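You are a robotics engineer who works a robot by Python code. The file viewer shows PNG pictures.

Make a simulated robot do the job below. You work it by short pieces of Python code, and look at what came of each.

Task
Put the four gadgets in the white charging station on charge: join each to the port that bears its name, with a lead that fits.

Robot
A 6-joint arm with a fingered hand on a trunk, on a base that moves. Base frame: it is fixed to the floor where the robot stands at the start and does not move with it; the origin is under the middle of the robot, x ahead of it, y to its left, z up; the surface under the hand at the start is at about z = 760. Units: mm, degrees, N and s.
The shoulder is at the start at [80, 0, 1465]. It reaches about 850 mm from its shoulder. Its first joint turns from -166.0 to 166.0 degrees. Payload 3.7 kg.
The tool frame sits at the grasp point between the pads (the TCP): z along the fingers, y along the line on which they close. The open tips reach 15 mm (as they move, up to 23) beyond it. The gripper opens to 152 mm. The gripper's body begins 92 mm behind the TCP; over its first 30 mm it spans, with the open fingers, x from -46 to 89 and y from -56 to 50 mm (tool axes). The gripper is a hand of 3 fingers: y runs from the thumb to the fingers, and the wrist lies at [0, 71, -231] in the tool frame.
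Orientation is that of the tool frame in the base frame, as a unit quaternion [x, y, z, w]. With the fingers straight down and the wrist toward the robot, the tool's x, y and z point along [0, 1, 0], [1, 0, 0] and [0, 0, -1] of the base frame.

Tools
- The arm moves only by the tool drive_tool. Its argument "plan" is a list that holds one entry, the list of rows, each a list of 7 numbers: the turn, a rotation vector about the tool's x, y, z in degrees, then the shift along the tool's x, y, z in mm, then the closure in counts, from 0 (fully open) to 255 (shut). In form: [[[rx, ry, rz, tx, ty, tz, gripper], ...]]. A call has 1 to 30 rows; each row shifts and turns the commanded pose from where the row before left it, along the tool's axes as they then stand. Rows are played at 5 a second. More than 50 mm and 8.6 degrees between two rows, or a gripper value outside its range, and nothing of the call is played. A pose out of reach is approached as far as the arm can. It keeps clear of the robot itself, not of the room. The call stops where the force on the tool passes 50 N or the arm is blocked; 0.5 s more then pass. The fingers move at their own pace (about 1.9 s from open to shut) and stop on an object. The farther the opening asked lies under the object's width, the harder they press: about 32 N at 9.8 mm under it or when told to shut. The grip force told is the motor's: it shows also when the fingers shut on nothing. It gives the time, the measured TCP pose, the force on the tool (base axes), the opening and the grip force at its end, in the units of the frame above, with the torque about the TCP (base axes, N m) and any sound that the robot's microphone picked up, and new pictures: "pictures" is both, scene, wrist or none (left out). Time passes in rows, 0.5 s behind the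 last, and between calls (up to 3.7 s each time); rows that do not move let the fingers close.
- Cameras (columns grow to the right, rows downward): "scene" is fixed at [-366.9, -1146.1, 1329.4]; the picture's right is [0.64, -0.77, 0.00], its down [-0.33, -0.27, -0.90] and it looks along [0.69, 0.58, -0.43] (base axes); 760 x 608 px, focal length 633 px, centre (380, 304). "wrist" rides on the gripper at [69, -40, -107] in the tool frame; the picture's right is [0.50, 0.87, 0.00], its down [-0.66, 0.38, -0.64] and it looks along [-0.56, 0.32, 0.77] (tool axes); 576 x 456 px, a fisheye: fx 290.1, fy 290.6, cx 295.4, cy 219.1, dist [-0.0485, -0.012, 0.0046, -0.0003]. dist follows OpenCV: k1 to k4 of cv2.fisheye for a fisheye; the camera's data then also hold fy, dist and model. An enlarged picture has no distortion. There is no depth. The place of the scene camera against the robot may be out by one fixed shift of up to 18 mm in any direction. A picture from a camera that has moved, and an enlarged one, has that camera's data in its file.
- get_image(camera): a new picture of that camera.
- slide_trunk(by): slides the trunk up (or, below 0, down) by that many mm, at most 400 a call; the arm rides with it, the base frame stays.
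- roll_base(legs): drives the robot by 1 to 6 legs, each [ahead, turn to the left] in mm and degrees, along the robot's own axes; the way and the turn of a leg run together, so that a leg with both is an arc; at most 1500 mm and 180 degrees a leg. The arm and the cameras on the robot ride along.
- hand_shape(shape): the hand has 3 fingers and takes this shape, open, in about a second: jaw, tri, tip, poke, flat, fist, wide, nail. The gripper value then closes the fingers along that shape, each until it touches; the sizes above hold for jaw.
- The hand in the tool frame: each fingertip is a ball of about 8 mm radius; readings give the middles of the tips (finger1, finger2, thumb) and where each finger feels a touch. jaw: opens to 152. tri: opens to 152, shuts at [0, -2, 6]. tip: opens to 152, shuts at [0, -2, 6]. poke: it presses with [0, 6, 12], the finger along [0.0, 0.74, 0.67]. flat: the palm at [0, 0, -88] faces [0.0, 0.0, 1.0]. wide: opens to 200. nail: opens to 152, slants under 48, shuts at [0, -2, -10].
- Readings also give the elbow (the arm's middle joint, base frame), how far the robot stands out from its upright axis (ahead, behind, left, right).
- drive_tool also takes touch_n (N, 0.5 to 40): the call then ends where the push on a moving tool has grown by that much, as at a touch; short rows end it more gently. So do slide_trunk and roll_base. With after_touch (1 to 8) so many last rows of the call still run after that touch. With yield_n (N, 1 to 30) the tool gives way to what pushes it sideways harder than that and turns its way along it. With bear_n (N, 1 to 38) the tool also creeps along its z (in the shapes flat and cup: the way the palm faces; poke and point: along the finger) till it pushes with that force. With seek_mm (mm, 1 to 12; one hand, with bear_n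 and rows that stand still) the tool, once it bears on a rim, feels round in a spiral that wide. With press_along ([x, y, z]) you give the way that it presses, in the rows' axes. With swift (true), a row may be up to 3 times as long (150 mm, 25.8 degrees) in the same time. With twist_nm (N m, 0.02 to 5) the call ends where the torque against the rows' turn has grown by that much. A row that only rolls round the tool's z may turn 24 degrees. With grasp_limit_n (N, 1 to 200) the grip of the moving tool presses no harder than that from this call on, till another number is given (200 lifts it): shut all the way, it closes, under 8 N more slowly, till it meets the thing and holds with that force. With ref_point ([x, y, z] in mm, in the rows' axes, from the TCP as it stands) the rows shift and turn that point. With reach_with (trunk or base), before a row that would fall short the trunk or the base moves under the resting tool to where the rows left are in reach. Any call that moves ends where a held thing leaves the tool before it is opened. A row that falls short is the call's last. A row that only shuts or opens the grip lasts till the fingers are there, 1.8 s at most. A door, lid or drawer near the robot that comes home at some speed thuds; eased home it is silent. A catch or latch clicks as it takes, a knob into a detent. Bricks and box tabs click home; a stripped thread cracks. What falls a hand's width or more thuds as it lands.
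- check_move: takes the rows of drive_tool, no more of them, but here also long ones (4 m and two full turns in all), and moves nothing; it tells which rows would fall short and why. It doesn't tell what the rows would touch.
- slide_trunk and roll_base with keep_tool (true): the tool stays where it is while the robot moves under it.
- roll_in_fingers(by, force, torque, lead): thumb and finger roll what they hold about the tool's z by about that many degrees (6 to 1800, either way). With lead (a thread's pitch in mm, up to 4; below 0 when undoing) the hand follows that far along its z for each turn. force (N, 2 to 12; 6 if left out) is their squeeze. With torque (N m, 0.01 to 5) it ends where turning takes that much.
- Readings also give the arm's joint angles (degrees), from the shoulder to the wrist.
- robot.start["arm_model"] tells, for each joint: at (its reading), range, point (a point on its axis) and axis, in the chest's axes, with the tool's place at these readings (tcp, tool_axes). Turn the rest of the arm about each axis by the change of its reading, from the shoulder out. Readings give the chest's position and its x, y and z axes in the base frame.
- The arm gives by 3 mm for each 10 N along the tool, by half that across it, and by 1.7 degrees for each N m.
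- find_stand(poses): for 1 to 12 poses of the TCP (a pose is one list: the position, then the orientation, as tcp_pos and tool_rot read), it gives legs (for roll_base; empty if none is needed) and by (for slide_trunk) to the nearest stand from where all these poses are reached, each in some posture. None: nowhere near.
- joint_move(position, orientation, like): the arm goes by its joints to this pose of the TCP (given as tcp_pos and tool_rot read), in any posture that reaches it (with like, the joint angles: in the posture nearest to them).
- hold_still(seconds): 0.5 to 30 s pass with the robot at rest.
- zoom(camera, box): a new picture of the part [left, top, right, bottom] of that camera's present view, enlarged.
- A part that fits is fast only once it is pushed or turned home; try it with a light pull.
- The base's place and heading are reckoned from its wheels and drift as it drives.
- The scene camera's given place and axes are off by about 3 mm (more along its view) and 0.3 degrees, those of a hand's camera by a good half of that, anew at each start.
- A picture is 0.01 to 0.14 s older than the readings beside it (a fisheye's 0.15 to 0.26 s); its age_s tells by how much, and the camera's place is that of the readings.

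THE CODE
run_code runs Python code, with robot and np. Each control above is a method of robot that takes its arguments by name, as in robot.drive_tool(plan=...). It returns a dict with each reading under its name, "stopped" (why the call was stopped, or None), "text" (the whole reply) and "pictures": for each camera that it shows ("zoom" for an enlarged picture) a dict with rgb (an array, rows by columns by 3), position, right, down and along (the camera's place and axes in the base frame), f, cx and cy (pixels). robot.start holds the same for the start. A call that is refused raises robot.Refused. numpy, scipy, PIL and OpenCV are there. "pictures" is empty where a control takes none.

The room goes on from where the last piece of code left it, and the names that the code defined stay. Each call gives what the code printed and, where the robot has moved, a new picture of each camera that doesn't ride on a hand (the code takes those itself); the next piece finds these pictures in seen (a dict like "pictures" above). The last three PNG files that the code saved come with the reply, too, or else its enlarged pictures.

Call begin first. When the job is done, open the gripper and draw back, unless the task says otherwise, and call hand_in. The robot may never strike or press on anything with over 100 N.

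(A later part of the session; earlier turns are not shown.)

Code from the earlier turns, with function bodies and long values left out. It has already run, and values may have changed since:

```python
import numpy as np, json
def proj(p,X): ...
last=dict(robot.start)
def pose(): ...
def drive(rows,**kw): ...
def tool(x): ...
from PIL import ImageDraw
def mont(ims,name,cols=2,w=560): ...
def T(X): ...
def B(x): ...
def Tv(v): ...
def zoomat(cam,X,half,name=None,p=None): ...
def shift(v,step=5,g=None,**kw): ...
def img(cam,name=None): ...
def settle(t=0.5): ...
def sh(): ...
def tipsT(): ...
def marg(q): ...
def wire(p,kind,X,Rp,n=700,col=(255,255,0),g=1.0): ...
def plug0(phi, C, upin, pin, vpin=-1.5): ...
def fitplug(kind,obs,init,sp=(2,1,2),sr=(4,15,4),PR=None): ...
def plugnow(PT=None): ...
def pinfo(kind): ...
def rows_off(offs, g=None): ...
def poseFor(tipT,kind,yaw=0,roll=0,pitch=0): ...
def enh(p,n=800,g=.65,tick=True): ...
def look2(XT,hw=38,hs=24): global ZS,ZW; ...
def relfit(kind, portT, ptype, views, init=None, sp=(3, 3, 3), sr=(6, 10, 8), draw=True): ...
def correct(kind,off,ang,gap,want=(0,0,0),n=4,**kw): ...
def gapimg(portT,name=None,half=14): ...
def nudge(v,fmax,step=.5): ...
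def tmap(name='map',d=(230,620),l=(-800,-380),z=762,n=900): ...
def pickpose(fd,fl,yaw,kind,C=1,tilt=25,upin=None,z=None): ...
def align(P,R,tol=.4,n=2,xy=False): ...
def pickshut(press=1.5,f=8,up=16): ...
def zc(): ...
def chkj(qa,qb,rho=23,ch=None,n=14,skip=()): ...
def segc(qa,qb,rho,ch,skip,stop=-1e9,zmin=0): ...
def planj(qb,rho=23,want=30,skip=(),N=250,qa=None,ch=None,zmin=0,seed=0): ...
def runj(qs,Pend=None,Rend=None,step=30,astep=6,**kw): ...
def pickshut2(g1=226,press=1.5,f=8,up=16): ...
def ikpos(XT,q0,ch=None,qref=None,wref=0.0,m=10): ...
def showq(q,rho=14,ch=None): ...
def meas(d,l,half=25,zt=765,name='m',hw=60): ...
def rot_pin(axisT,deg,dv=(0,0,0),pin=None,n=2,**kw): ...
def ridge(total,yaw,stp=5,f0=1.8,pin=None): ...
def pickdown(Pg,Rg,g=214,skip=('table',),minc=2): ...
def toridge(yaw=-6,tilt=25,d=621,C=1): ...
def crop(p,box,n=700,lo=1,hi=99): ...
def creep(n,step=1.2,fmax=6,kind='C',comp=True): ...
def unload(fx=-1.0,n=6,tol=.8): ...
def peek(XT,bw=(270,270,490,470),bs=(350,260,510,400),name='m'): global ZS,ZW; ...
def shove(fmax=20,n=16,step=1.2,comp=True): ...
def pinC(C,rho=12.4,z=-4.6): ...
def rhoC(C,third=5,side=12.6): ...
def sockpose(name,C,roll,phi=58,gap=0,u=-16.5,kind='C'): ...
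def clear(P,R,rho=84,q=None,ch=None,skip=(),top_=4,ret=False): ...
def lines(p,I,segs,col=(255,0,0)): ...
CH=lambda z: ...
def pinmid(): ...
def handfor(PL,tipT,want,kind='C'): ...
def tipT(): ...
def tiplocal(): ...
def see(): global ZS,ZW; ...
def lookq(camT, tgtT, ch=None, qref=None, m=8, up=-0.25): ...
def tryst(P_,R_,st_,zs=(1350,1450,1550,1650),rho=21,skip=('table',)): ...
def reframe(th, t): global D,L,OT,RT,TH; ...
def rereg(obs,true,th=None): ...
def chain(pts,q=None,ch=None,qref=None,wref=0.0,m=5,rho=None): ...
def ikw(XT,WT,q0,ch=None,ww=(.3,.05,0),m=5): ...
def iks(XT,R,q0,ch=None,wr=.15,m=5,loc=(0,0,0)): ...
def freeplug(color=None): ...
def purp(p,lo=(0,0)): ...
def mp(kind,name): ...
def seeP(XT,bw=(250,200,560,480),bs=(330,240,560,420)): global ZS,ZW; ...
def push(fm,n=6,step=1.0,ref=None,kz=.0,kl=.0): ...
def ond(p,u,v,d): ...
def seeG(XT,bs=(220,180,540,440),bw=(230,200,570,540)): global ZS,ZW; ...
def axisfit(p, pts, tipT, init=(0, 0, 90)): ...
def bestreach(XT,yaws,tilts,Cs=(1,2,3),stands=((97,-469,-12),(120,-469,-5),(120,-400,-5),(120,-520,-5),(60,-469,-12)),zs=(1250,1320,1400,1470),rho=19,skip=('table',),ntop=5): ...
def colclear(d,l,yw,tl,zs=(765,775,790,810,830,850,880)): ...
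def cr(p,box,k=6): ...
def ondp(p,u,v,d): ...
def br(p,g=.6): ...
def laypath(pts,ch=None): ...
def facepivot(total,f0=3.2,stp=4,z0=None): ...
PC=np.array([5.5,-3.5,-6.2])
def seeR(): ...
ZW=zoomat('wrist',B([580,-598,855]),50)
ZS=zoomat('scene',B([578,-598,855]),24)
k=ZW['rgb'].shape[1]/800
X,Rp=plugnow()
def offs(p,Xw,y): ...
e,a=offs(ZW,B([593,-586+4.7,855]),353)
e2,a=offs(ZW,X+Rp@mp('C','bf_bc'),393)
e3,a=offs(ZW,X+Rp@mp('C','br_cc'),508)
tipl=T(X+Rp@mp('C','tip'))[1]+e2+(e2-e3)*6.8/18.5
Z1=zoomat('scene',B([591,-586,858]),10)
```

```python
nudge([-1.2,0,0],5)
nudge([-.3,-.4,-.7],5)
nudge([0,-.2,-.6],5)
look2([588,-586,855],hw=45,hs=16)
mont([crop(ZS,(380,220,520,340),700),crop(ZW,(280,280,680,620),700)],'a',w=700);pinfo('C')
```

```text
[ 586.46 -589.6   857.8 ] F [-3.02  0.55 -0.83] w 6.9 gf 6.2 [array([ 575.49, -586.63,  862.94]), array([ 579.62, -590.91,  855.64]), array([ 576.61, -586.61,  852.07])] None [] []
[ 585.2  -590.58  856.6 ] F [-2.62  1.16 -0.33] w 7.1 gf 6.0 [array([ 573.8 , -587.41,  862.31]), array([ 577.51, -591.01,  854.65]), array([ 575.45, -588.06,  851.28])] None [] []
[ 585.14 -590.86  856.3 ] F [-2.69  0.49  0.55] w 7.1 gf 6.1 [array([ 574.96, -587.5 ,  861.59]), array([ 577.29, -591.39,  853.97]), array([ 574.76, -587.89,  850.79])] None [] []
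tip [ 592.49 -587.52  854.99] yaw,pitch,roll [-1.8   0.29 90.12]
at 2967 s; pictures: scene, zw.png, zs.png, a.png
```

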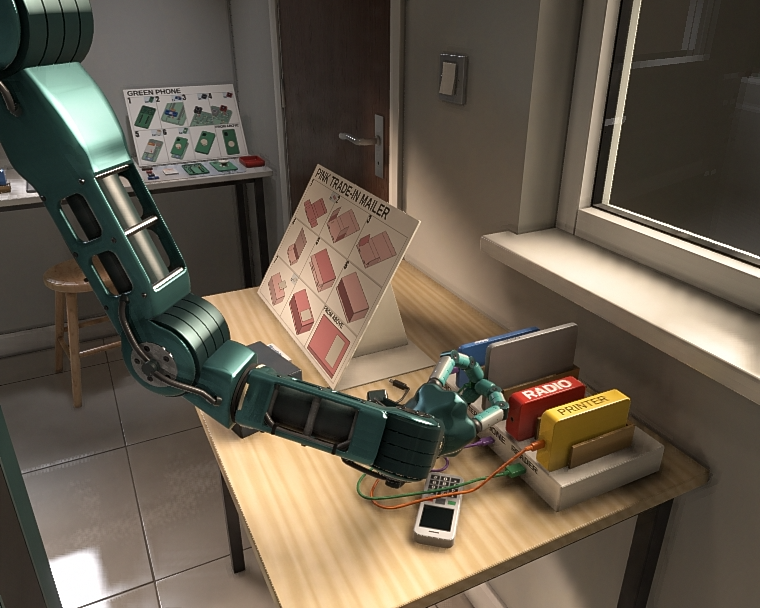

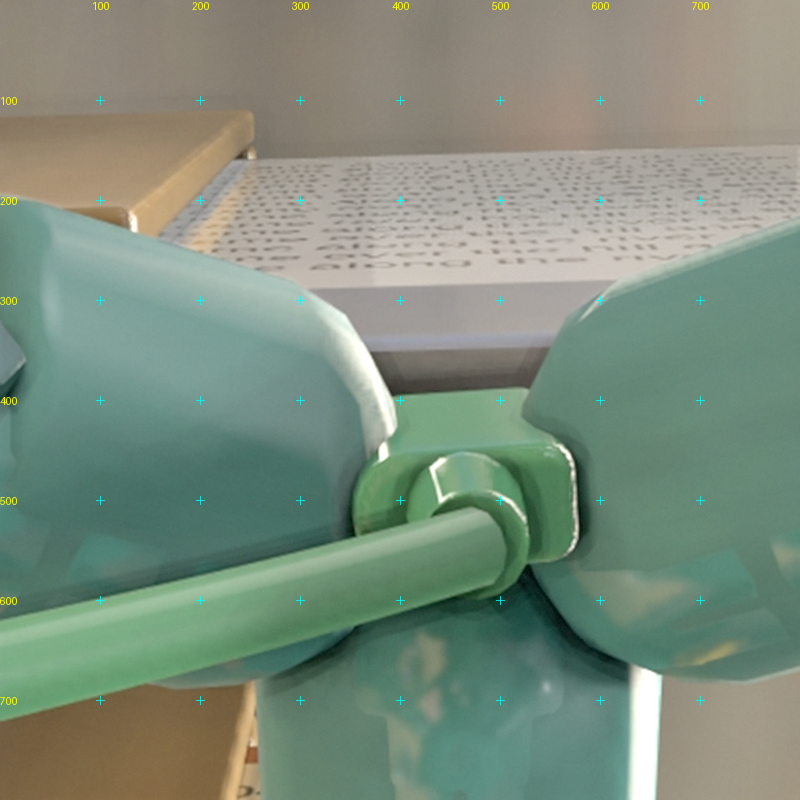

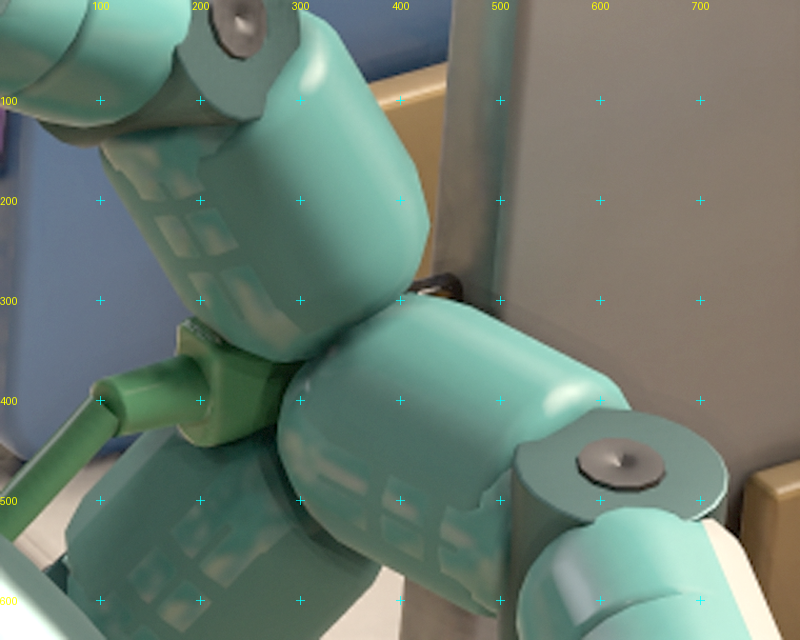

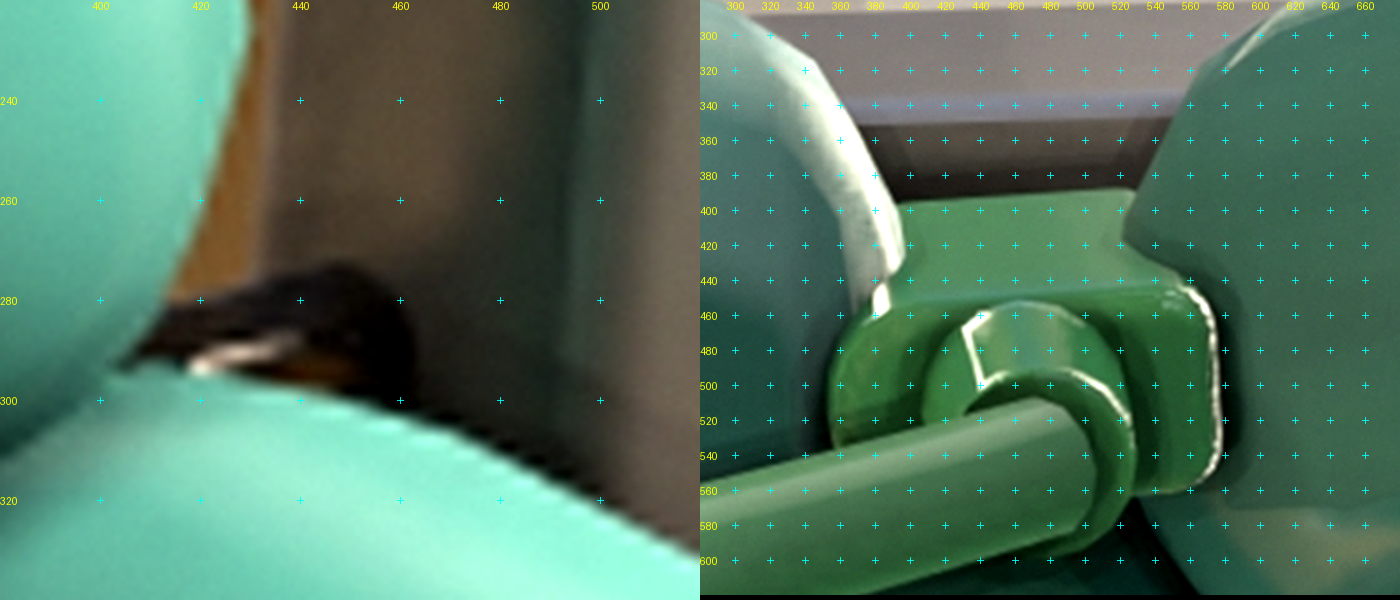

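```python
x=T(tool(PC));ref=[x[1]-.4,x[2]];print(x)
drive([[0,0,0,0,0,0,255]]*2,grasp_limit_n=10);settle();sh()
h=push(6.5,n=5,step=.9,ref=ref)
look2([588,-586,855],hw=45,hs=16);print(clear(*pose(),[13.2,6,13.9],np.array(last['joint angles']))[:2])
```

```text
[ 576.78 -587.55  856.  ]
T [ 585.09 -590.78  856.2 ] F [-2.83  0.63  0.26] w 6.3 gf 9.9 tips [[11.3, 6.9, -10.8], [-3.3, 2.0, -11.3], [0.2, -12.5, -10.0]] touch [[8.0, 1.5, -6.0], [0.8, -3.1, -5.8], [3.3, -8.4, -7.0]]
[ 576.73 -587.46  855.91] F [-2.86  0.73  0.68] w 6.3 gf 9.9 [[8.7, 0.4, -6.5], [1.0, -3.6, -5.6], [2.8, -8.4, -7.4]] None
[ 577.46 -588.54  855.8 ] F [-4.34  1.83  1.35] w 6.3 gf 10.1 [[9.2, 0.8, -5.8], [0.9, -3.4, -5.5], [3.6, -7.7, -7.1]] None
[ 577.57 -588.34  855.8 ] F [-5.39  1.47  1.81] w 6.3 gf 10.1 [[8.9, 0.0, -5.9], [0.8, -2.4, -6.2], [3.5, -8.5, -7.3]] None
[ 578.68 -586.99  856.4 ] F [-6.54  1.31  1.06] w 6.3 gf 10.6 [[9.5, 1.1, -5.5], [0.6, -3.3, -6.1], [3.3, -8.1, -6.9]] None
[(5.5, 'gREADER', 'f2.0.0.0'), (6.3, 'gRADIO', 'f2.1.0.3')]
at 2972 s; pictures: scene, zw.png, zs.png
```

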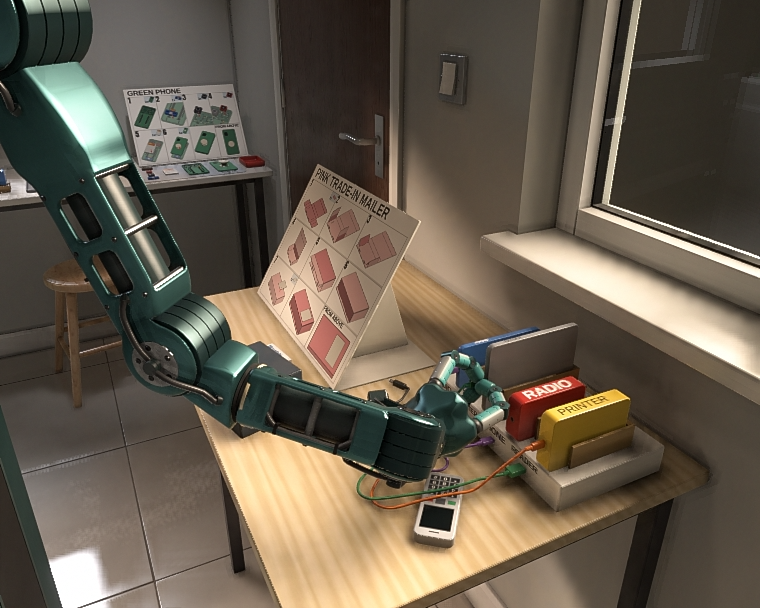

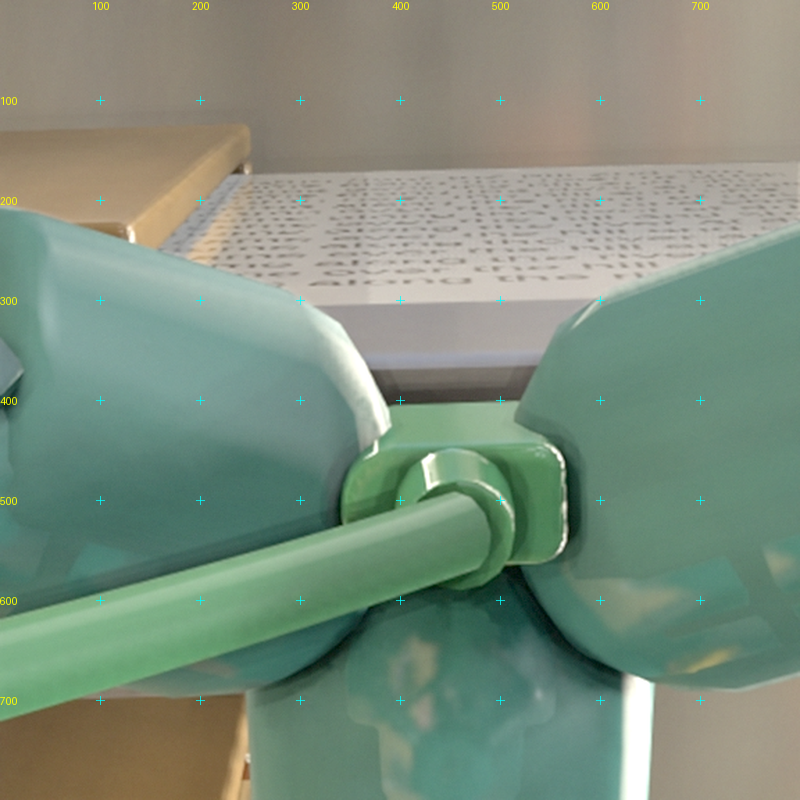

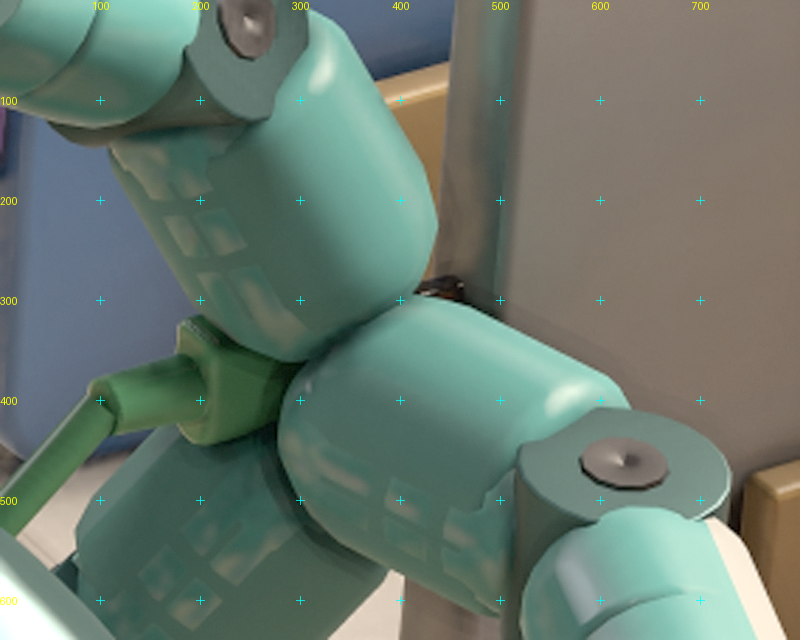

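```python
nudge([-1.6,0,0],9);
drive([[0,0,0,0,0,0,255]]*2,grasp_limit_n=5);settle();sh()
nudge([-.3,-.8,0.2],6);nudge([0,-.8,0.1],6)
look2([588,-586,855],hw=45,hs=16)
mont([crop(ZS,(380,220,520,340),700),crop(ZW,(280,280,680,620),700)],'a',w=700)
```

```text
[ 587.08 -590.5   856.8 ] F [-4.54  1.6  -0.03] w 6.3 gf 10.4 [array([ 578.3 , -586.25,  861.81]), array([ 580.3 , -592.15,  854.07]), array([ 579.85, -586.99,  852.04])] None [] []
T [ 586.89 -590.75  856.9 ] F [-4.76  1.28  0.23] w 6.4 gf 5.1 tips [[10.5, 7.2, -10.6], [-3.1, 1.7, -10.4], [0.2, -12.5, -10.0]] touch [[8.8, 0.6, -6.5], None, [3.4, -7.9, -6.8]]
[ 586.83 -592.25  856.4 ] F [-3.63  2.09  0.1 ] w 6.3 gf 4.6 [array([ 577.43, -588.85,  862.25]), None, array([ 577.94, -589.16,  851.09])] None [] []
[ 586.8  -592.39  856.4 ] F [-3.63  2.09 -0.05] w 6.3 gf 5.1 [array([ 577.64, -588.77,  862.08]), None, array([ 577.32, -588.74,  851.19])] None [] []
at 2977 s; pictures: scene, zw.png, zs.png, a.png
```

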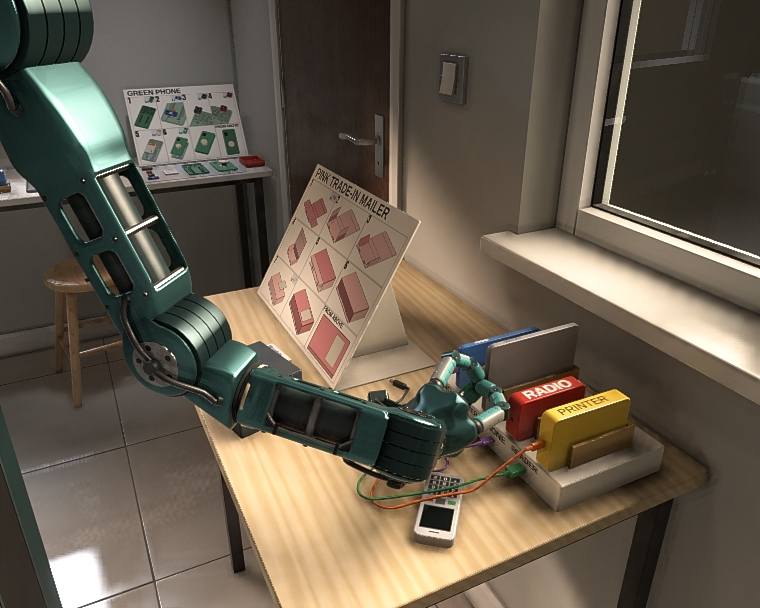

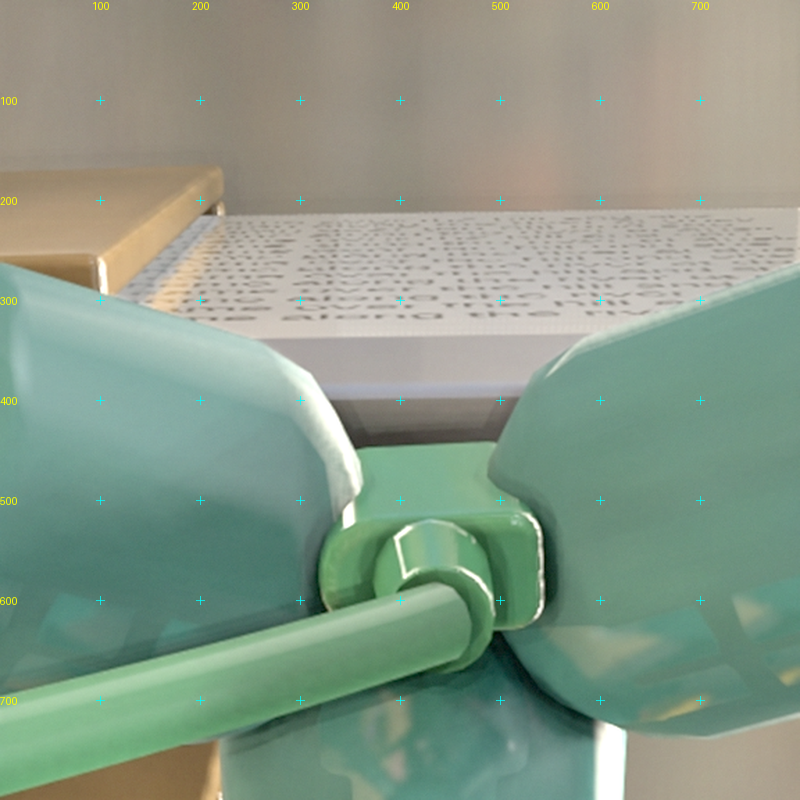

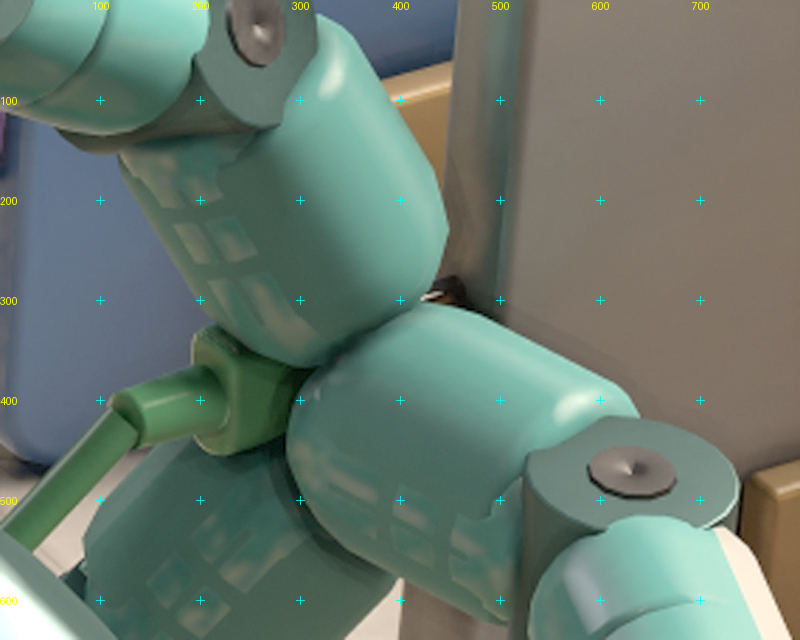

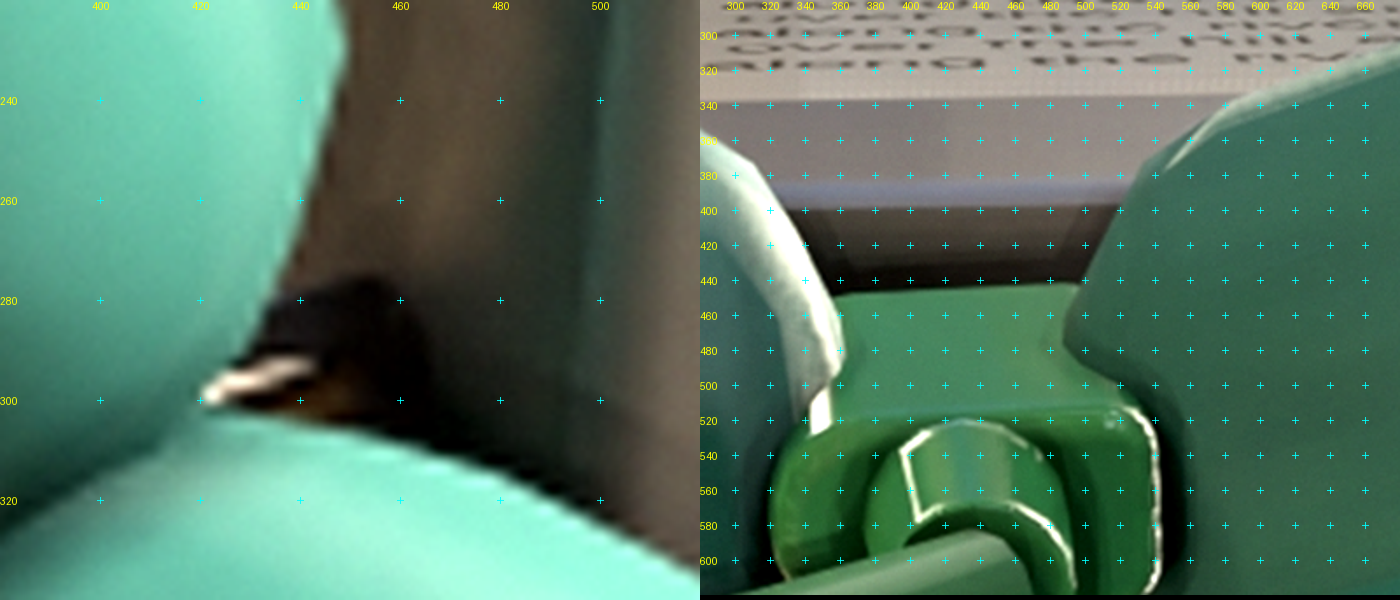

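```python
x=T(tool(PC));ref=[x[1],x[2]];print(x)
drive([[0,0,0,0,0,0,255]]*2,grasp_limit_n=12);settle();sh()
h=push(10.5,n=7,step=.9,ref=ref)
look2([588,-586,855],hw=45,hs=16);print(clear(*pose(),[13.2,6,13.9],np.array(last['joint angles']))[:2])
```

```text
[ 578.45 -589.05  856.13]
T [ 586.94 -592.42  856.4 ] F [-3.3   2.49  0.03] w 5.8 gf 11.5 tips [[12.3, 7.0, -10.4], [-3.5, 2.5, -13.1], [0.2, -12.5, -10.0]] touch [[8.8, 0.8, -5.2], [0.4, -3.6, -5.6], [3.3, -8.0, -6.3]]
[ 578.58 -589.11  855.9 ] F [-3.96  2.44  1.13] w 5.7 gf 11.6 [[9.0, 0.8, -4.9], [0.6, -2.6, -6.3], [3.3, -8.0, -6.0]] None
[ 578.64 -589.19  856.12] F [-5.56  2.84  0.32] w 5.7 gf 11.8 [[9.1, 1.0, -5.0], [1.7, -3.7, -5.6], [3.5, -7.0, -6.2]] None
[ 578.69 -589.27  856.12] F [-5.65  2.51  0.34] w 5.7 gf 11.4 [[9.6, 0.8, -5.1], [1.8, -3.9, -6.1], [3.2, -7.3, -6.6]] None
[ 579.02 -589.05  856.22] F [-8.03  2.28 -0.02] w 5.8 gf 11.9 [[9.1, 0.9, -4.3], [2.6, -2.3, -6.3], [2.9, -7.4, -5.4]] None
[ 579.29 -589.12  856.  ] F [-9.66  2.69  1.38] w 5.9 gf 12.2 [[8.8, 1.0, -5.1], [1.6, -2.9, -7.5], [2.8, -8.2, -6.1]] None
[ 579.89 -589.8   856.1 ] F [-10.58   2.75   1.02] w 6.1 gf 11.9 [[9.5, 0.8, -4.5], [1.9, -3.3, -7.3], [2.4, -7.2, -5.1]] None
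[(4.4, 'gRADIO', 'f2.1.0.3'), (6.4, 'gREADER', 'f2.0.0.0')]
at 2985 s; pictures: scene, zw.png, zs.png
```

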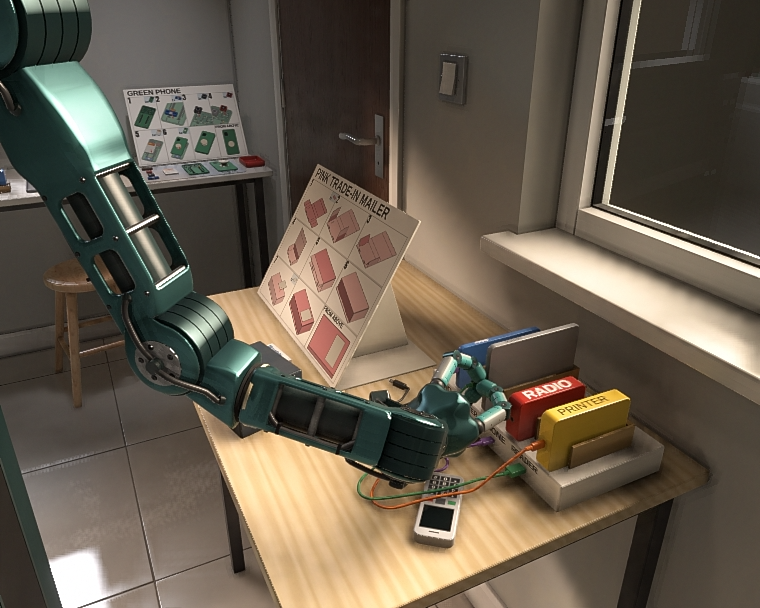

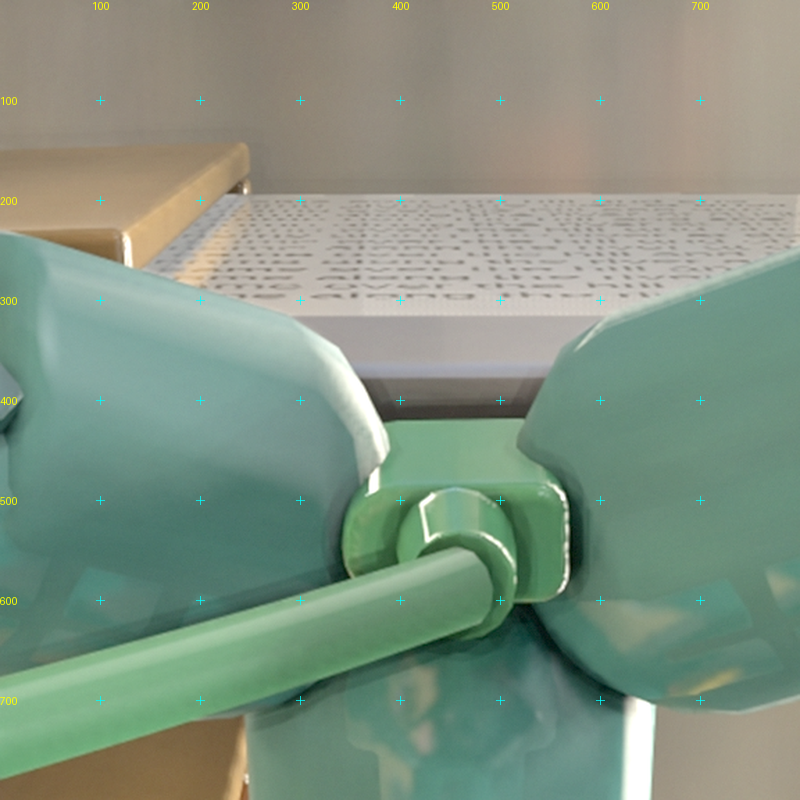

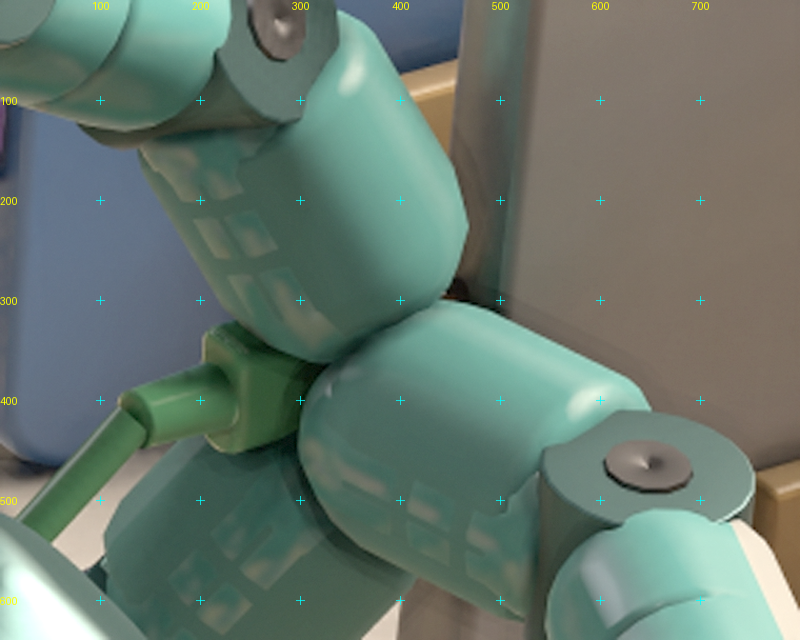

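```python
S=img('scene')
p=zoomat('scene',B([620,-700,800]),70,None,S)
I=enh(p);dr=ImageDraw.Draw(I);k=800/p['rgb'].shape[1]
for x in ([590,-755,803],[590,-755,761],[767,-755,803],[767,-755,761],[590,-686.5,777.5],[593,-653,832],[593,-586,855]):
    u=proj(p,B(x))*k;dr.ellipse([u[0]-3,u[1]-3,u[0]+3,u[1]+3],outline=(255,0,255))
I.save('a.png')
# against the first picture of this context
old=a if isinstance(a,dict) else None
import cv2
print(seen.keys())
```

```text
dict_keys(['scene'])
at 2985 s; pictures: a.png
```

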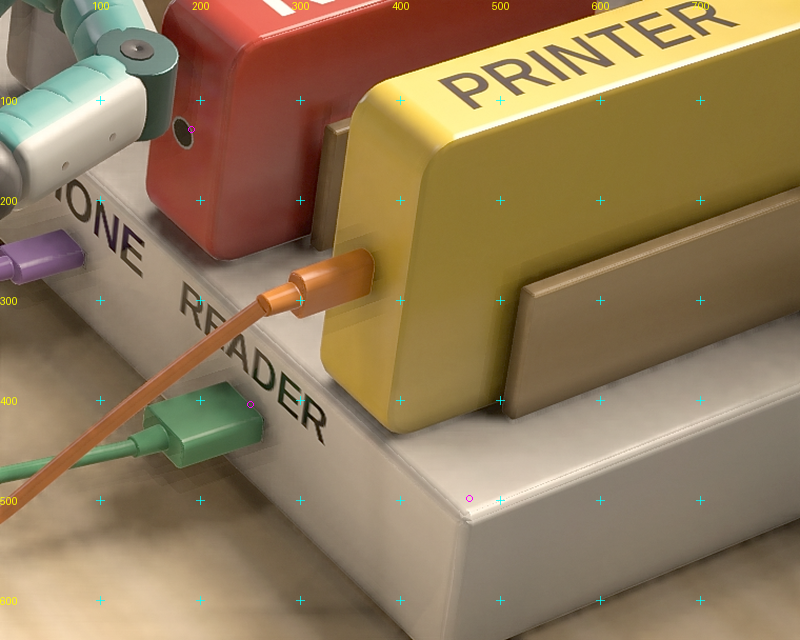

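```python
nudge([0,.6,.2],15)
x=T(tool(PC));ref=[x[1]+.2,x[2]];print(x)
drive([[0,0,0,0,0,0,255]]*2,grasp_limit_n=20);settle();sh()
h=push(16.5,n=7,step=.9,ref=ref)
look2([588,-586,855],hw=45,hs=16);print(clear(*pose(),[13.2,6,13.9],np.array(last['joint angles']))[:2])
```

```text
[ 588.5  -592.56  856.5 ] F [-10.64   1.53   0.49] w 6.1 gf 12.2 [array([ 581.06, -588.73,  861.89]), array([ 581.19, -592.22,  855.37]), array([ 581.65, -588.48,  851.27])] None [] []
[ 580.13 -589.27  856.2 ]
T [ 588.24 -590.43  856.  ] F [-9.83  2.72  0.5 ] w 5.7 gf 19.8 tips [[12.3, 7.0, -10.4], [-1.7, 0.5, -12.3], [0.2, -12.5, -10.0]] touch [[8.5, 0.8, -3.4], [3.6, -3.2, -6.9], [2.6, -7.9, -5.0]]
[ 579.96 -587.08  855.73] F [-10.27   2.62   0.5 ] w 5.7 gf 20.1 [[8.1, 1.2, -3.4], [2.7, -3.1, -6.8], [3.4, -7.8, -5.1]] None
[ 580.56 -588.87  855.31] F [-10.89   4.58   2.41] w 5.6 gf 19.9 [[8.5, 0.7, -3.7], [3.6, -1.9, -6.7], [3.2, -7.5, -4.8]] None
[ 580.75 -588.98  855.43] F [-12.13   4.99   1.52] w 5.6 gf 19.5 [[7.6, 0.8, -4.8], [4.0, -2.3, -8.2], [2.9, -7.8, -4.8]] None
[ 582.65 -587.68  855.53] F [-12.5    4.49   1.  ] w 5.6 gf 20.0 [[7.8, 0.7, -4.1], [3.9, -1.8, -7.5], [2.9, -7.0, -5.5]] None
[ 582.98 -587.82  855.52] F [-13.54   5.67   1.06] w 5.7 gf 20.2 [[8.1, 1.0, -4.2], [4.0, -1.2, -7.6], [3.2, -7.3, -4.6]] None
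[ 583.12 -587.85  855.52] F [-14.23   6.31   1.18] w 5.7 gf 20.1 [[7.9, 1.4, -3.6], [4.2, -1.3, -7.7], [2.8, -7.3, -5.4]] None
[ 582.46 -588.3   856.12] F [-14.24   6.67   1.24] w 5.7 gf 20.0 [[9.2, 1.3, -4.2], [4.7, -2.5, -9.1], [2.9, -7.7, -4.4]] None
[(2.1, 'gRADIO', 'f2.1.0.3'), (3.5, 'gREADER', 'f2.0.0.0')]
at 2995 s; pictures: scene, zw.png, zs.png
```

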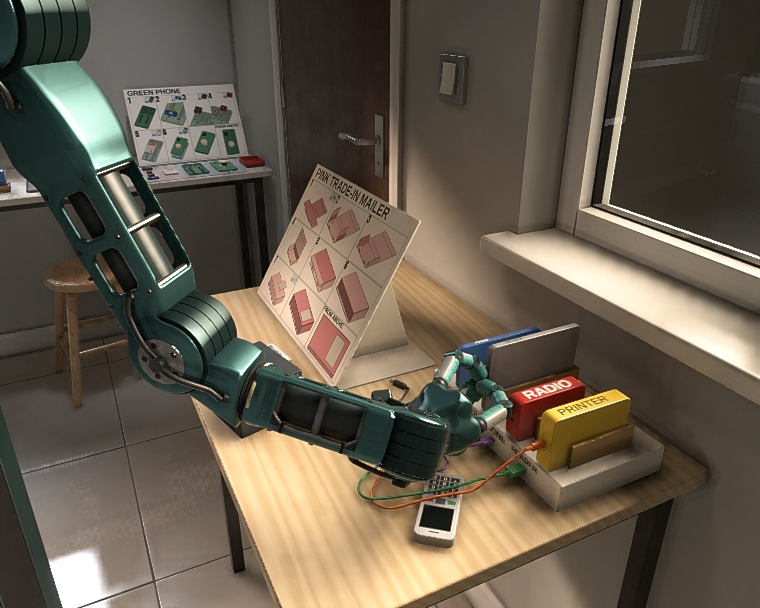

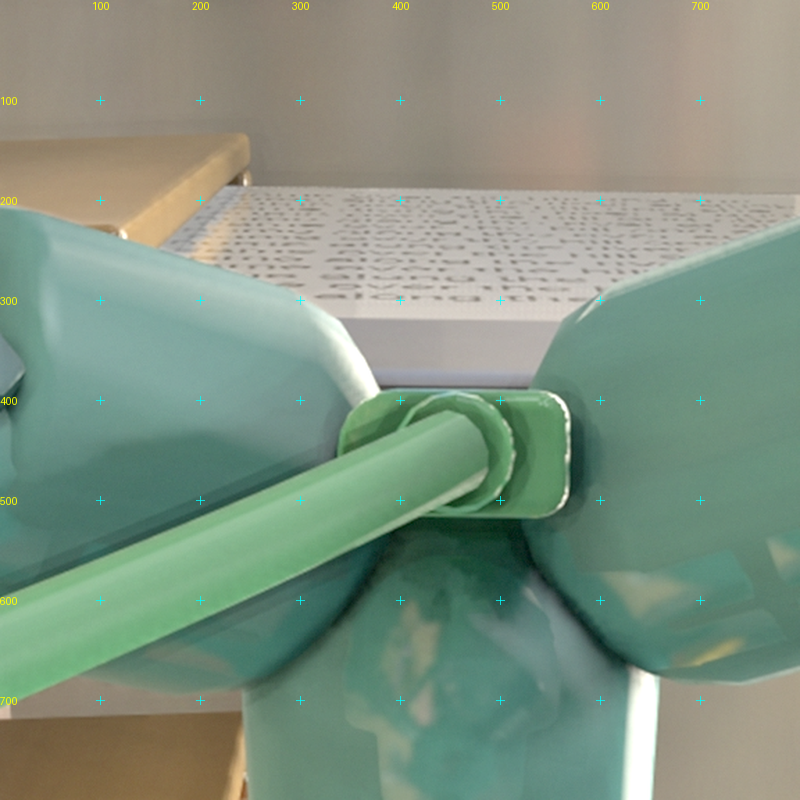

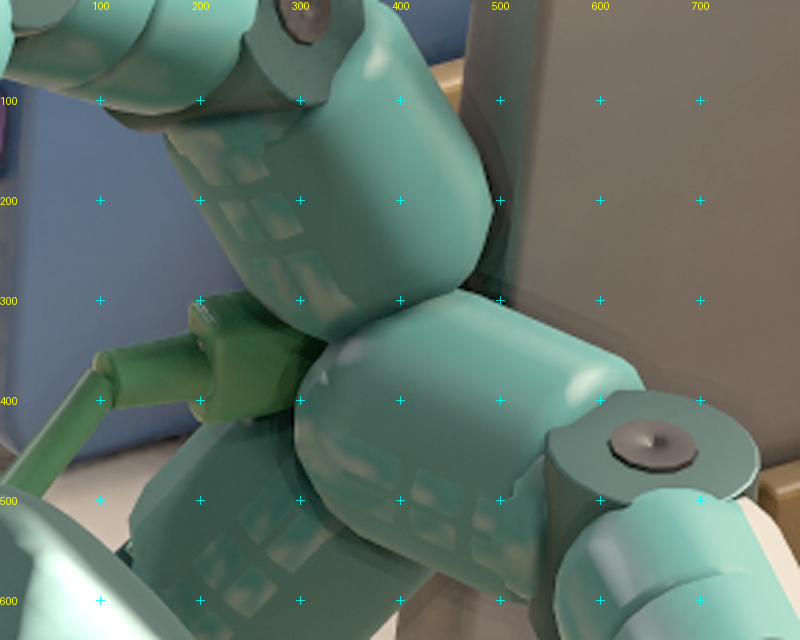

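```python
nudge([-2.5,1.2,.3],30);nudge([-2,1.0,.2],30)
drive([[0,0,0,0,0,0,255]]*2,grasp_limit_n=5);settle();sh()
unload(-2.0,n=4,tol=.9)
look2([588,-586,855],hw=45,hs=16)
```

```text
[ 590.84 -591.56  856.4 ] F [-10.74   4.57   1.1 ] w 5.6 gf 20.4 [array([ 584.51, -587.95,  860.96]), array([ 579.76, -589.85,  856.69]), array([ 583.21, -587.68,  850.54])] None [] []
[ 590.7  -591.53  856.4 ] F [-7.26  3.37  0.45] w 5.5 gf 20.2 [array([ 584.06, -587.72,  861.01]), array([ 579.75, -590.06,  856.16]), array([ 583.83, -587.89,  851.62])] None [] []
T [ 590.96 -592.08  856.4 ] F [-7.15  2.62  0.92] w 5.7 gf 5.5 tips [[12.5, 6.7, -10.1], [-2.5, 1.0, -13.1], [0.2, -12.5, -10.0]] touch [[9.6, 1.4, -5.6], [2.5, -2.8, -8.0], [2.4, -8.5, -6.0]]
[ 591.73 -591.8   857.4 ] F [-4.95  0.25 -0.21] w 5.0 gf 5.3 [array([ 583.05, -587.54,  862.86]), array([ 583.44, -591.73,  857.62]), array([ 583.32, -588.05,  851.64])] None [] []
[ 591.29 -591.86  857.3 ] F [-1.3   0.41 -0.44] w 5.1 gf 3.1 [array([ 582.26, -587.59,  862.48]), None, array([ 583.08, -586.95,  852.6 ])] None [] []
at 3003 s; pictures: scene, zw.png, zs.png
```

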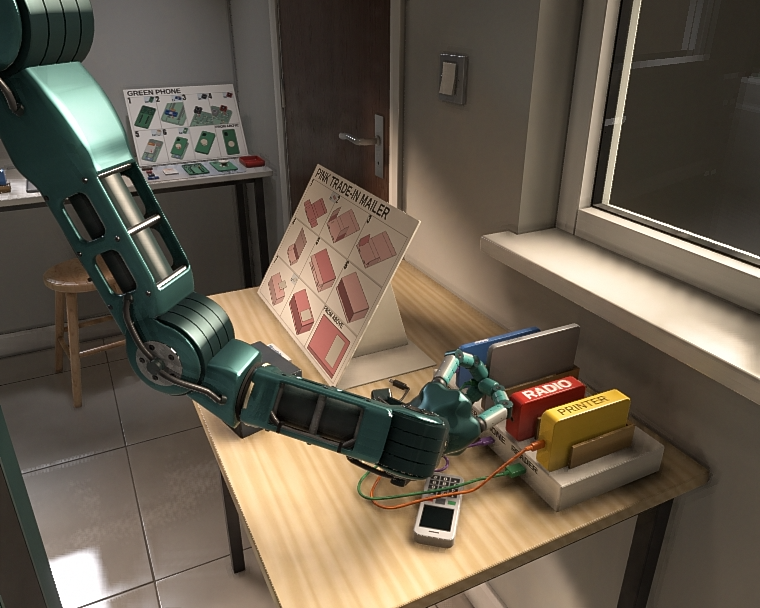

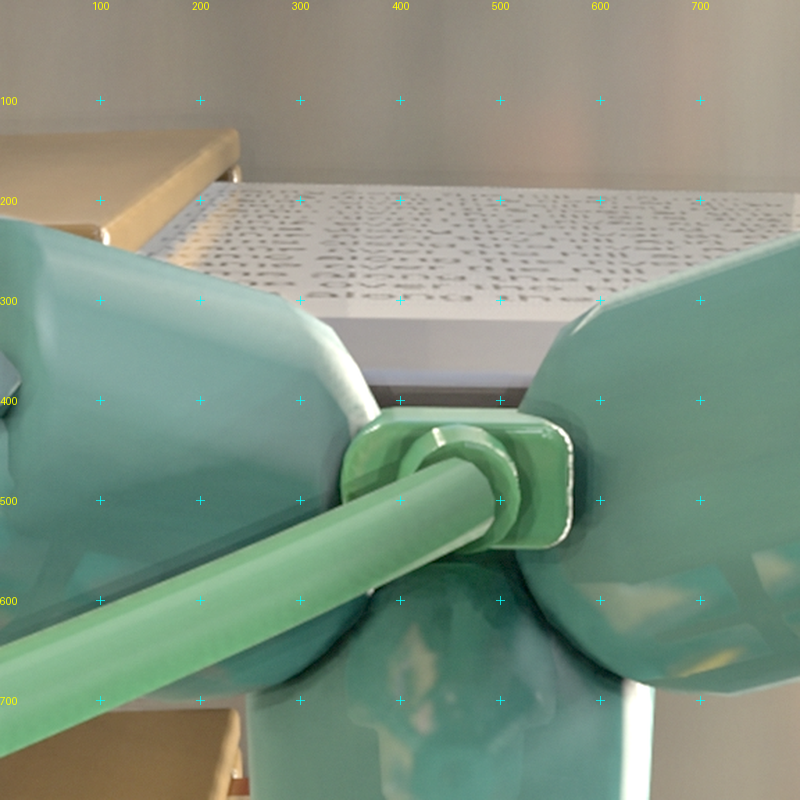

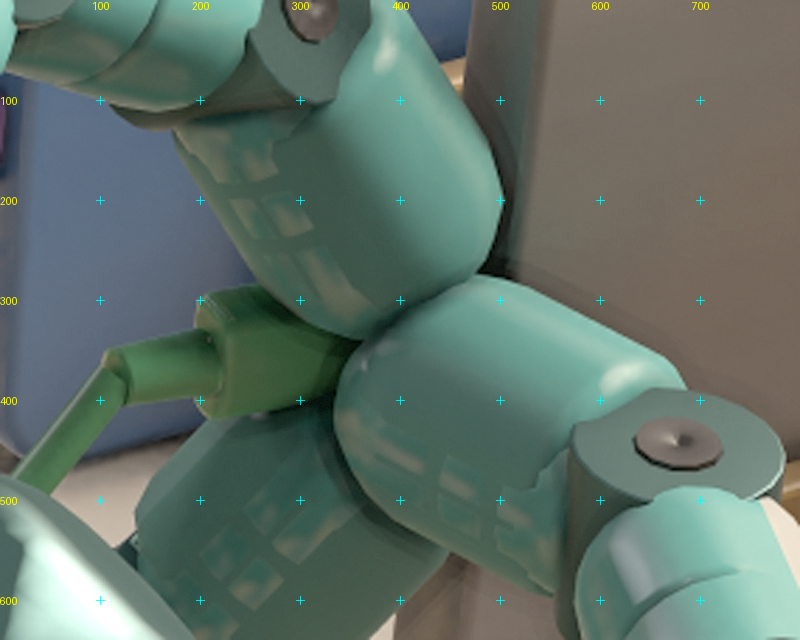

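```python
nudge([.3,-.9,-.3],6);nudge([0,-.9,-.2],6);nudge([0,-.7,0],6)
look2([588,-587,855],hw=45,hs=16);print(tipsT(),clear(*pose(),[13.2,3,12.9],np.array(last['joint angles']))[:3])
```

```text
[ 590.09 -591.71  855.7 ] F [-2.22  2.38 -0.46] w 4.8 gf 5.1 [array([ 581.98, -587.55,  861.31]), None, array([ 582.11, -586.56,  850.62])] None [] []
[ 590.07 -591.85  855.6 ] F [-3.    3.27  0.3 ] w 4.8 gf 5.1 [array([ 581.77, -587.57,  861.46]), None, array([ 582.1 , -587.01,  850.82])] None [] []
[ 590.04 -591.99  855.6 ] F [-2.91  3.01 -0.5 ] w 4.8 gf 4.8 [array([ 582.55, -588.24,  861.09]), None, array([ 582.27, -587.31,  850.22])] None [] []
[[ 579.65 -589.71  867.96]
 [ 580.86 -600.23  855.14]
 [ 579.25 -589.55  844.65]] [(3.5, 'gREADER', 'f2.0.0.0'), (4.9, 'gRADIO', 'f2.1.0.3'), (22.7, 'station', 'f3.0.1.0')]
at 3007 s; pictures: scene, zw.png, zs.png
```

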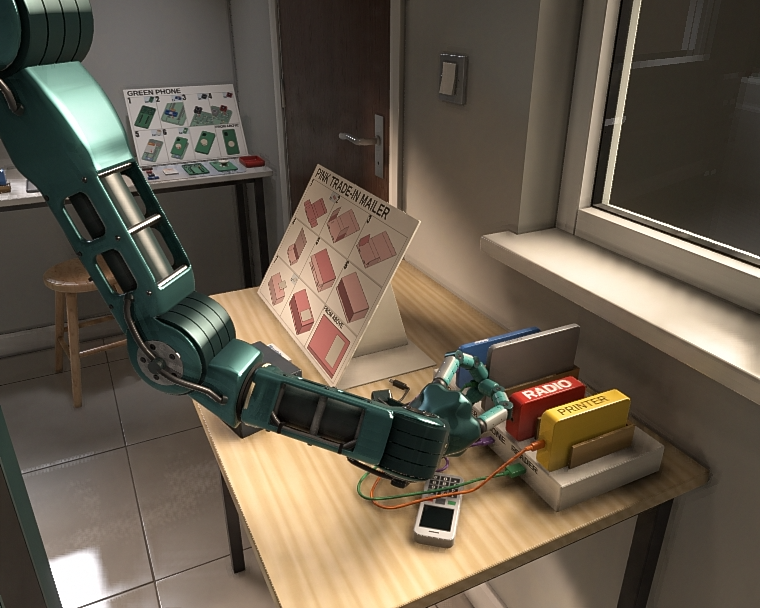

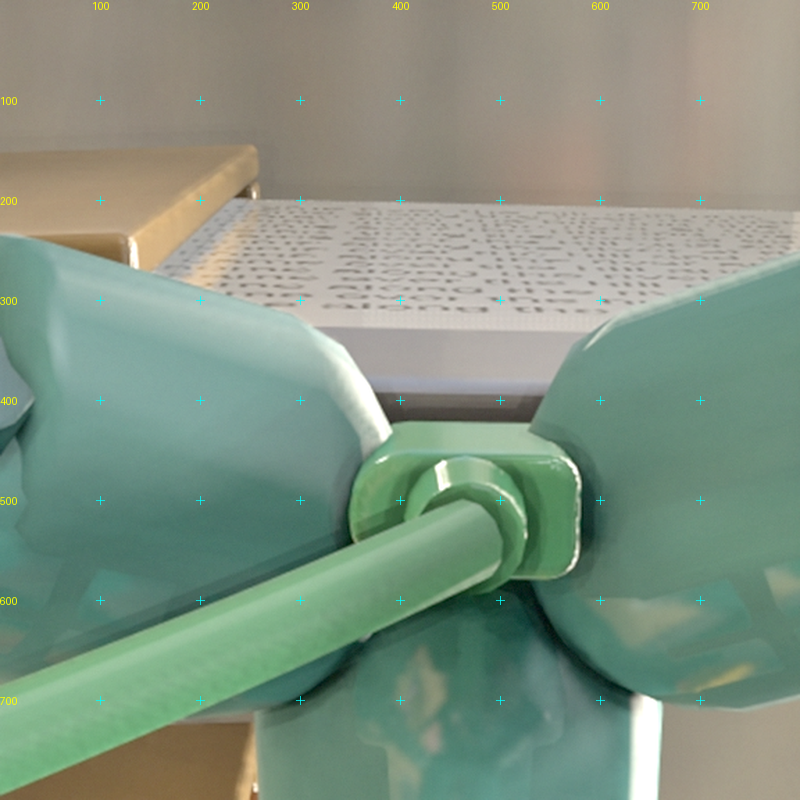

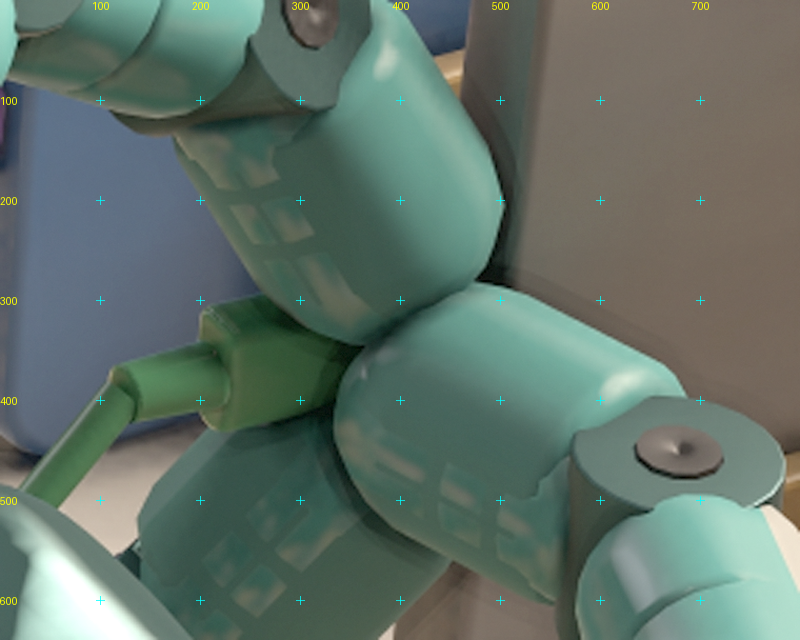

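```python
nudge([-.6,0,0],6)
drive([[0,0,0,0,0,0,255]]*2,grasp_limit_n=1);settle();sh()
nudge([0,-.5,0],6)
look2([588,-587,855],hw=45,hs=16);print(tipsT())
```

```text
[ 591.01 -591.81  854.6 ] F [-1.22  3.28 -0.09] w 4.8 gf 5.7 [array([ 583.51, -587.78,  859.66]), None, array([ 583.26, -586.95,  849.55])] None [] []
T [ 590.15 -593.73  855.  ] F [-2.01  1.85 -0.58] w 4.2 gf 1.5 tips [[12.0, 7.4, -8.2], [-4.0, 1.9, -11.2], [0.2, -12.7, -9.0]] touch [[9.8, -0.1, -5.0], [-37.5, 21.2, -19.7], [4.0, -7.3, -4.8]]
[ 590.19 -594.31  855.5 ] F [-3.1   2.69 -1.29] w 4.8 gf 0.9 [array([ 582.2 , -587.93,  860.81]), array([ 590.71, -641.55,  854.63]), array([ 583.36, -587.8 ,  850.21])] None [] []
[[ 579.83 -591.97  867.88]
 [ 581.85 -602.98  854.84]
 [ 578.57 -591.69  843.55]]
at 3010 s; pictures: scene, zw.png, zs.png
```

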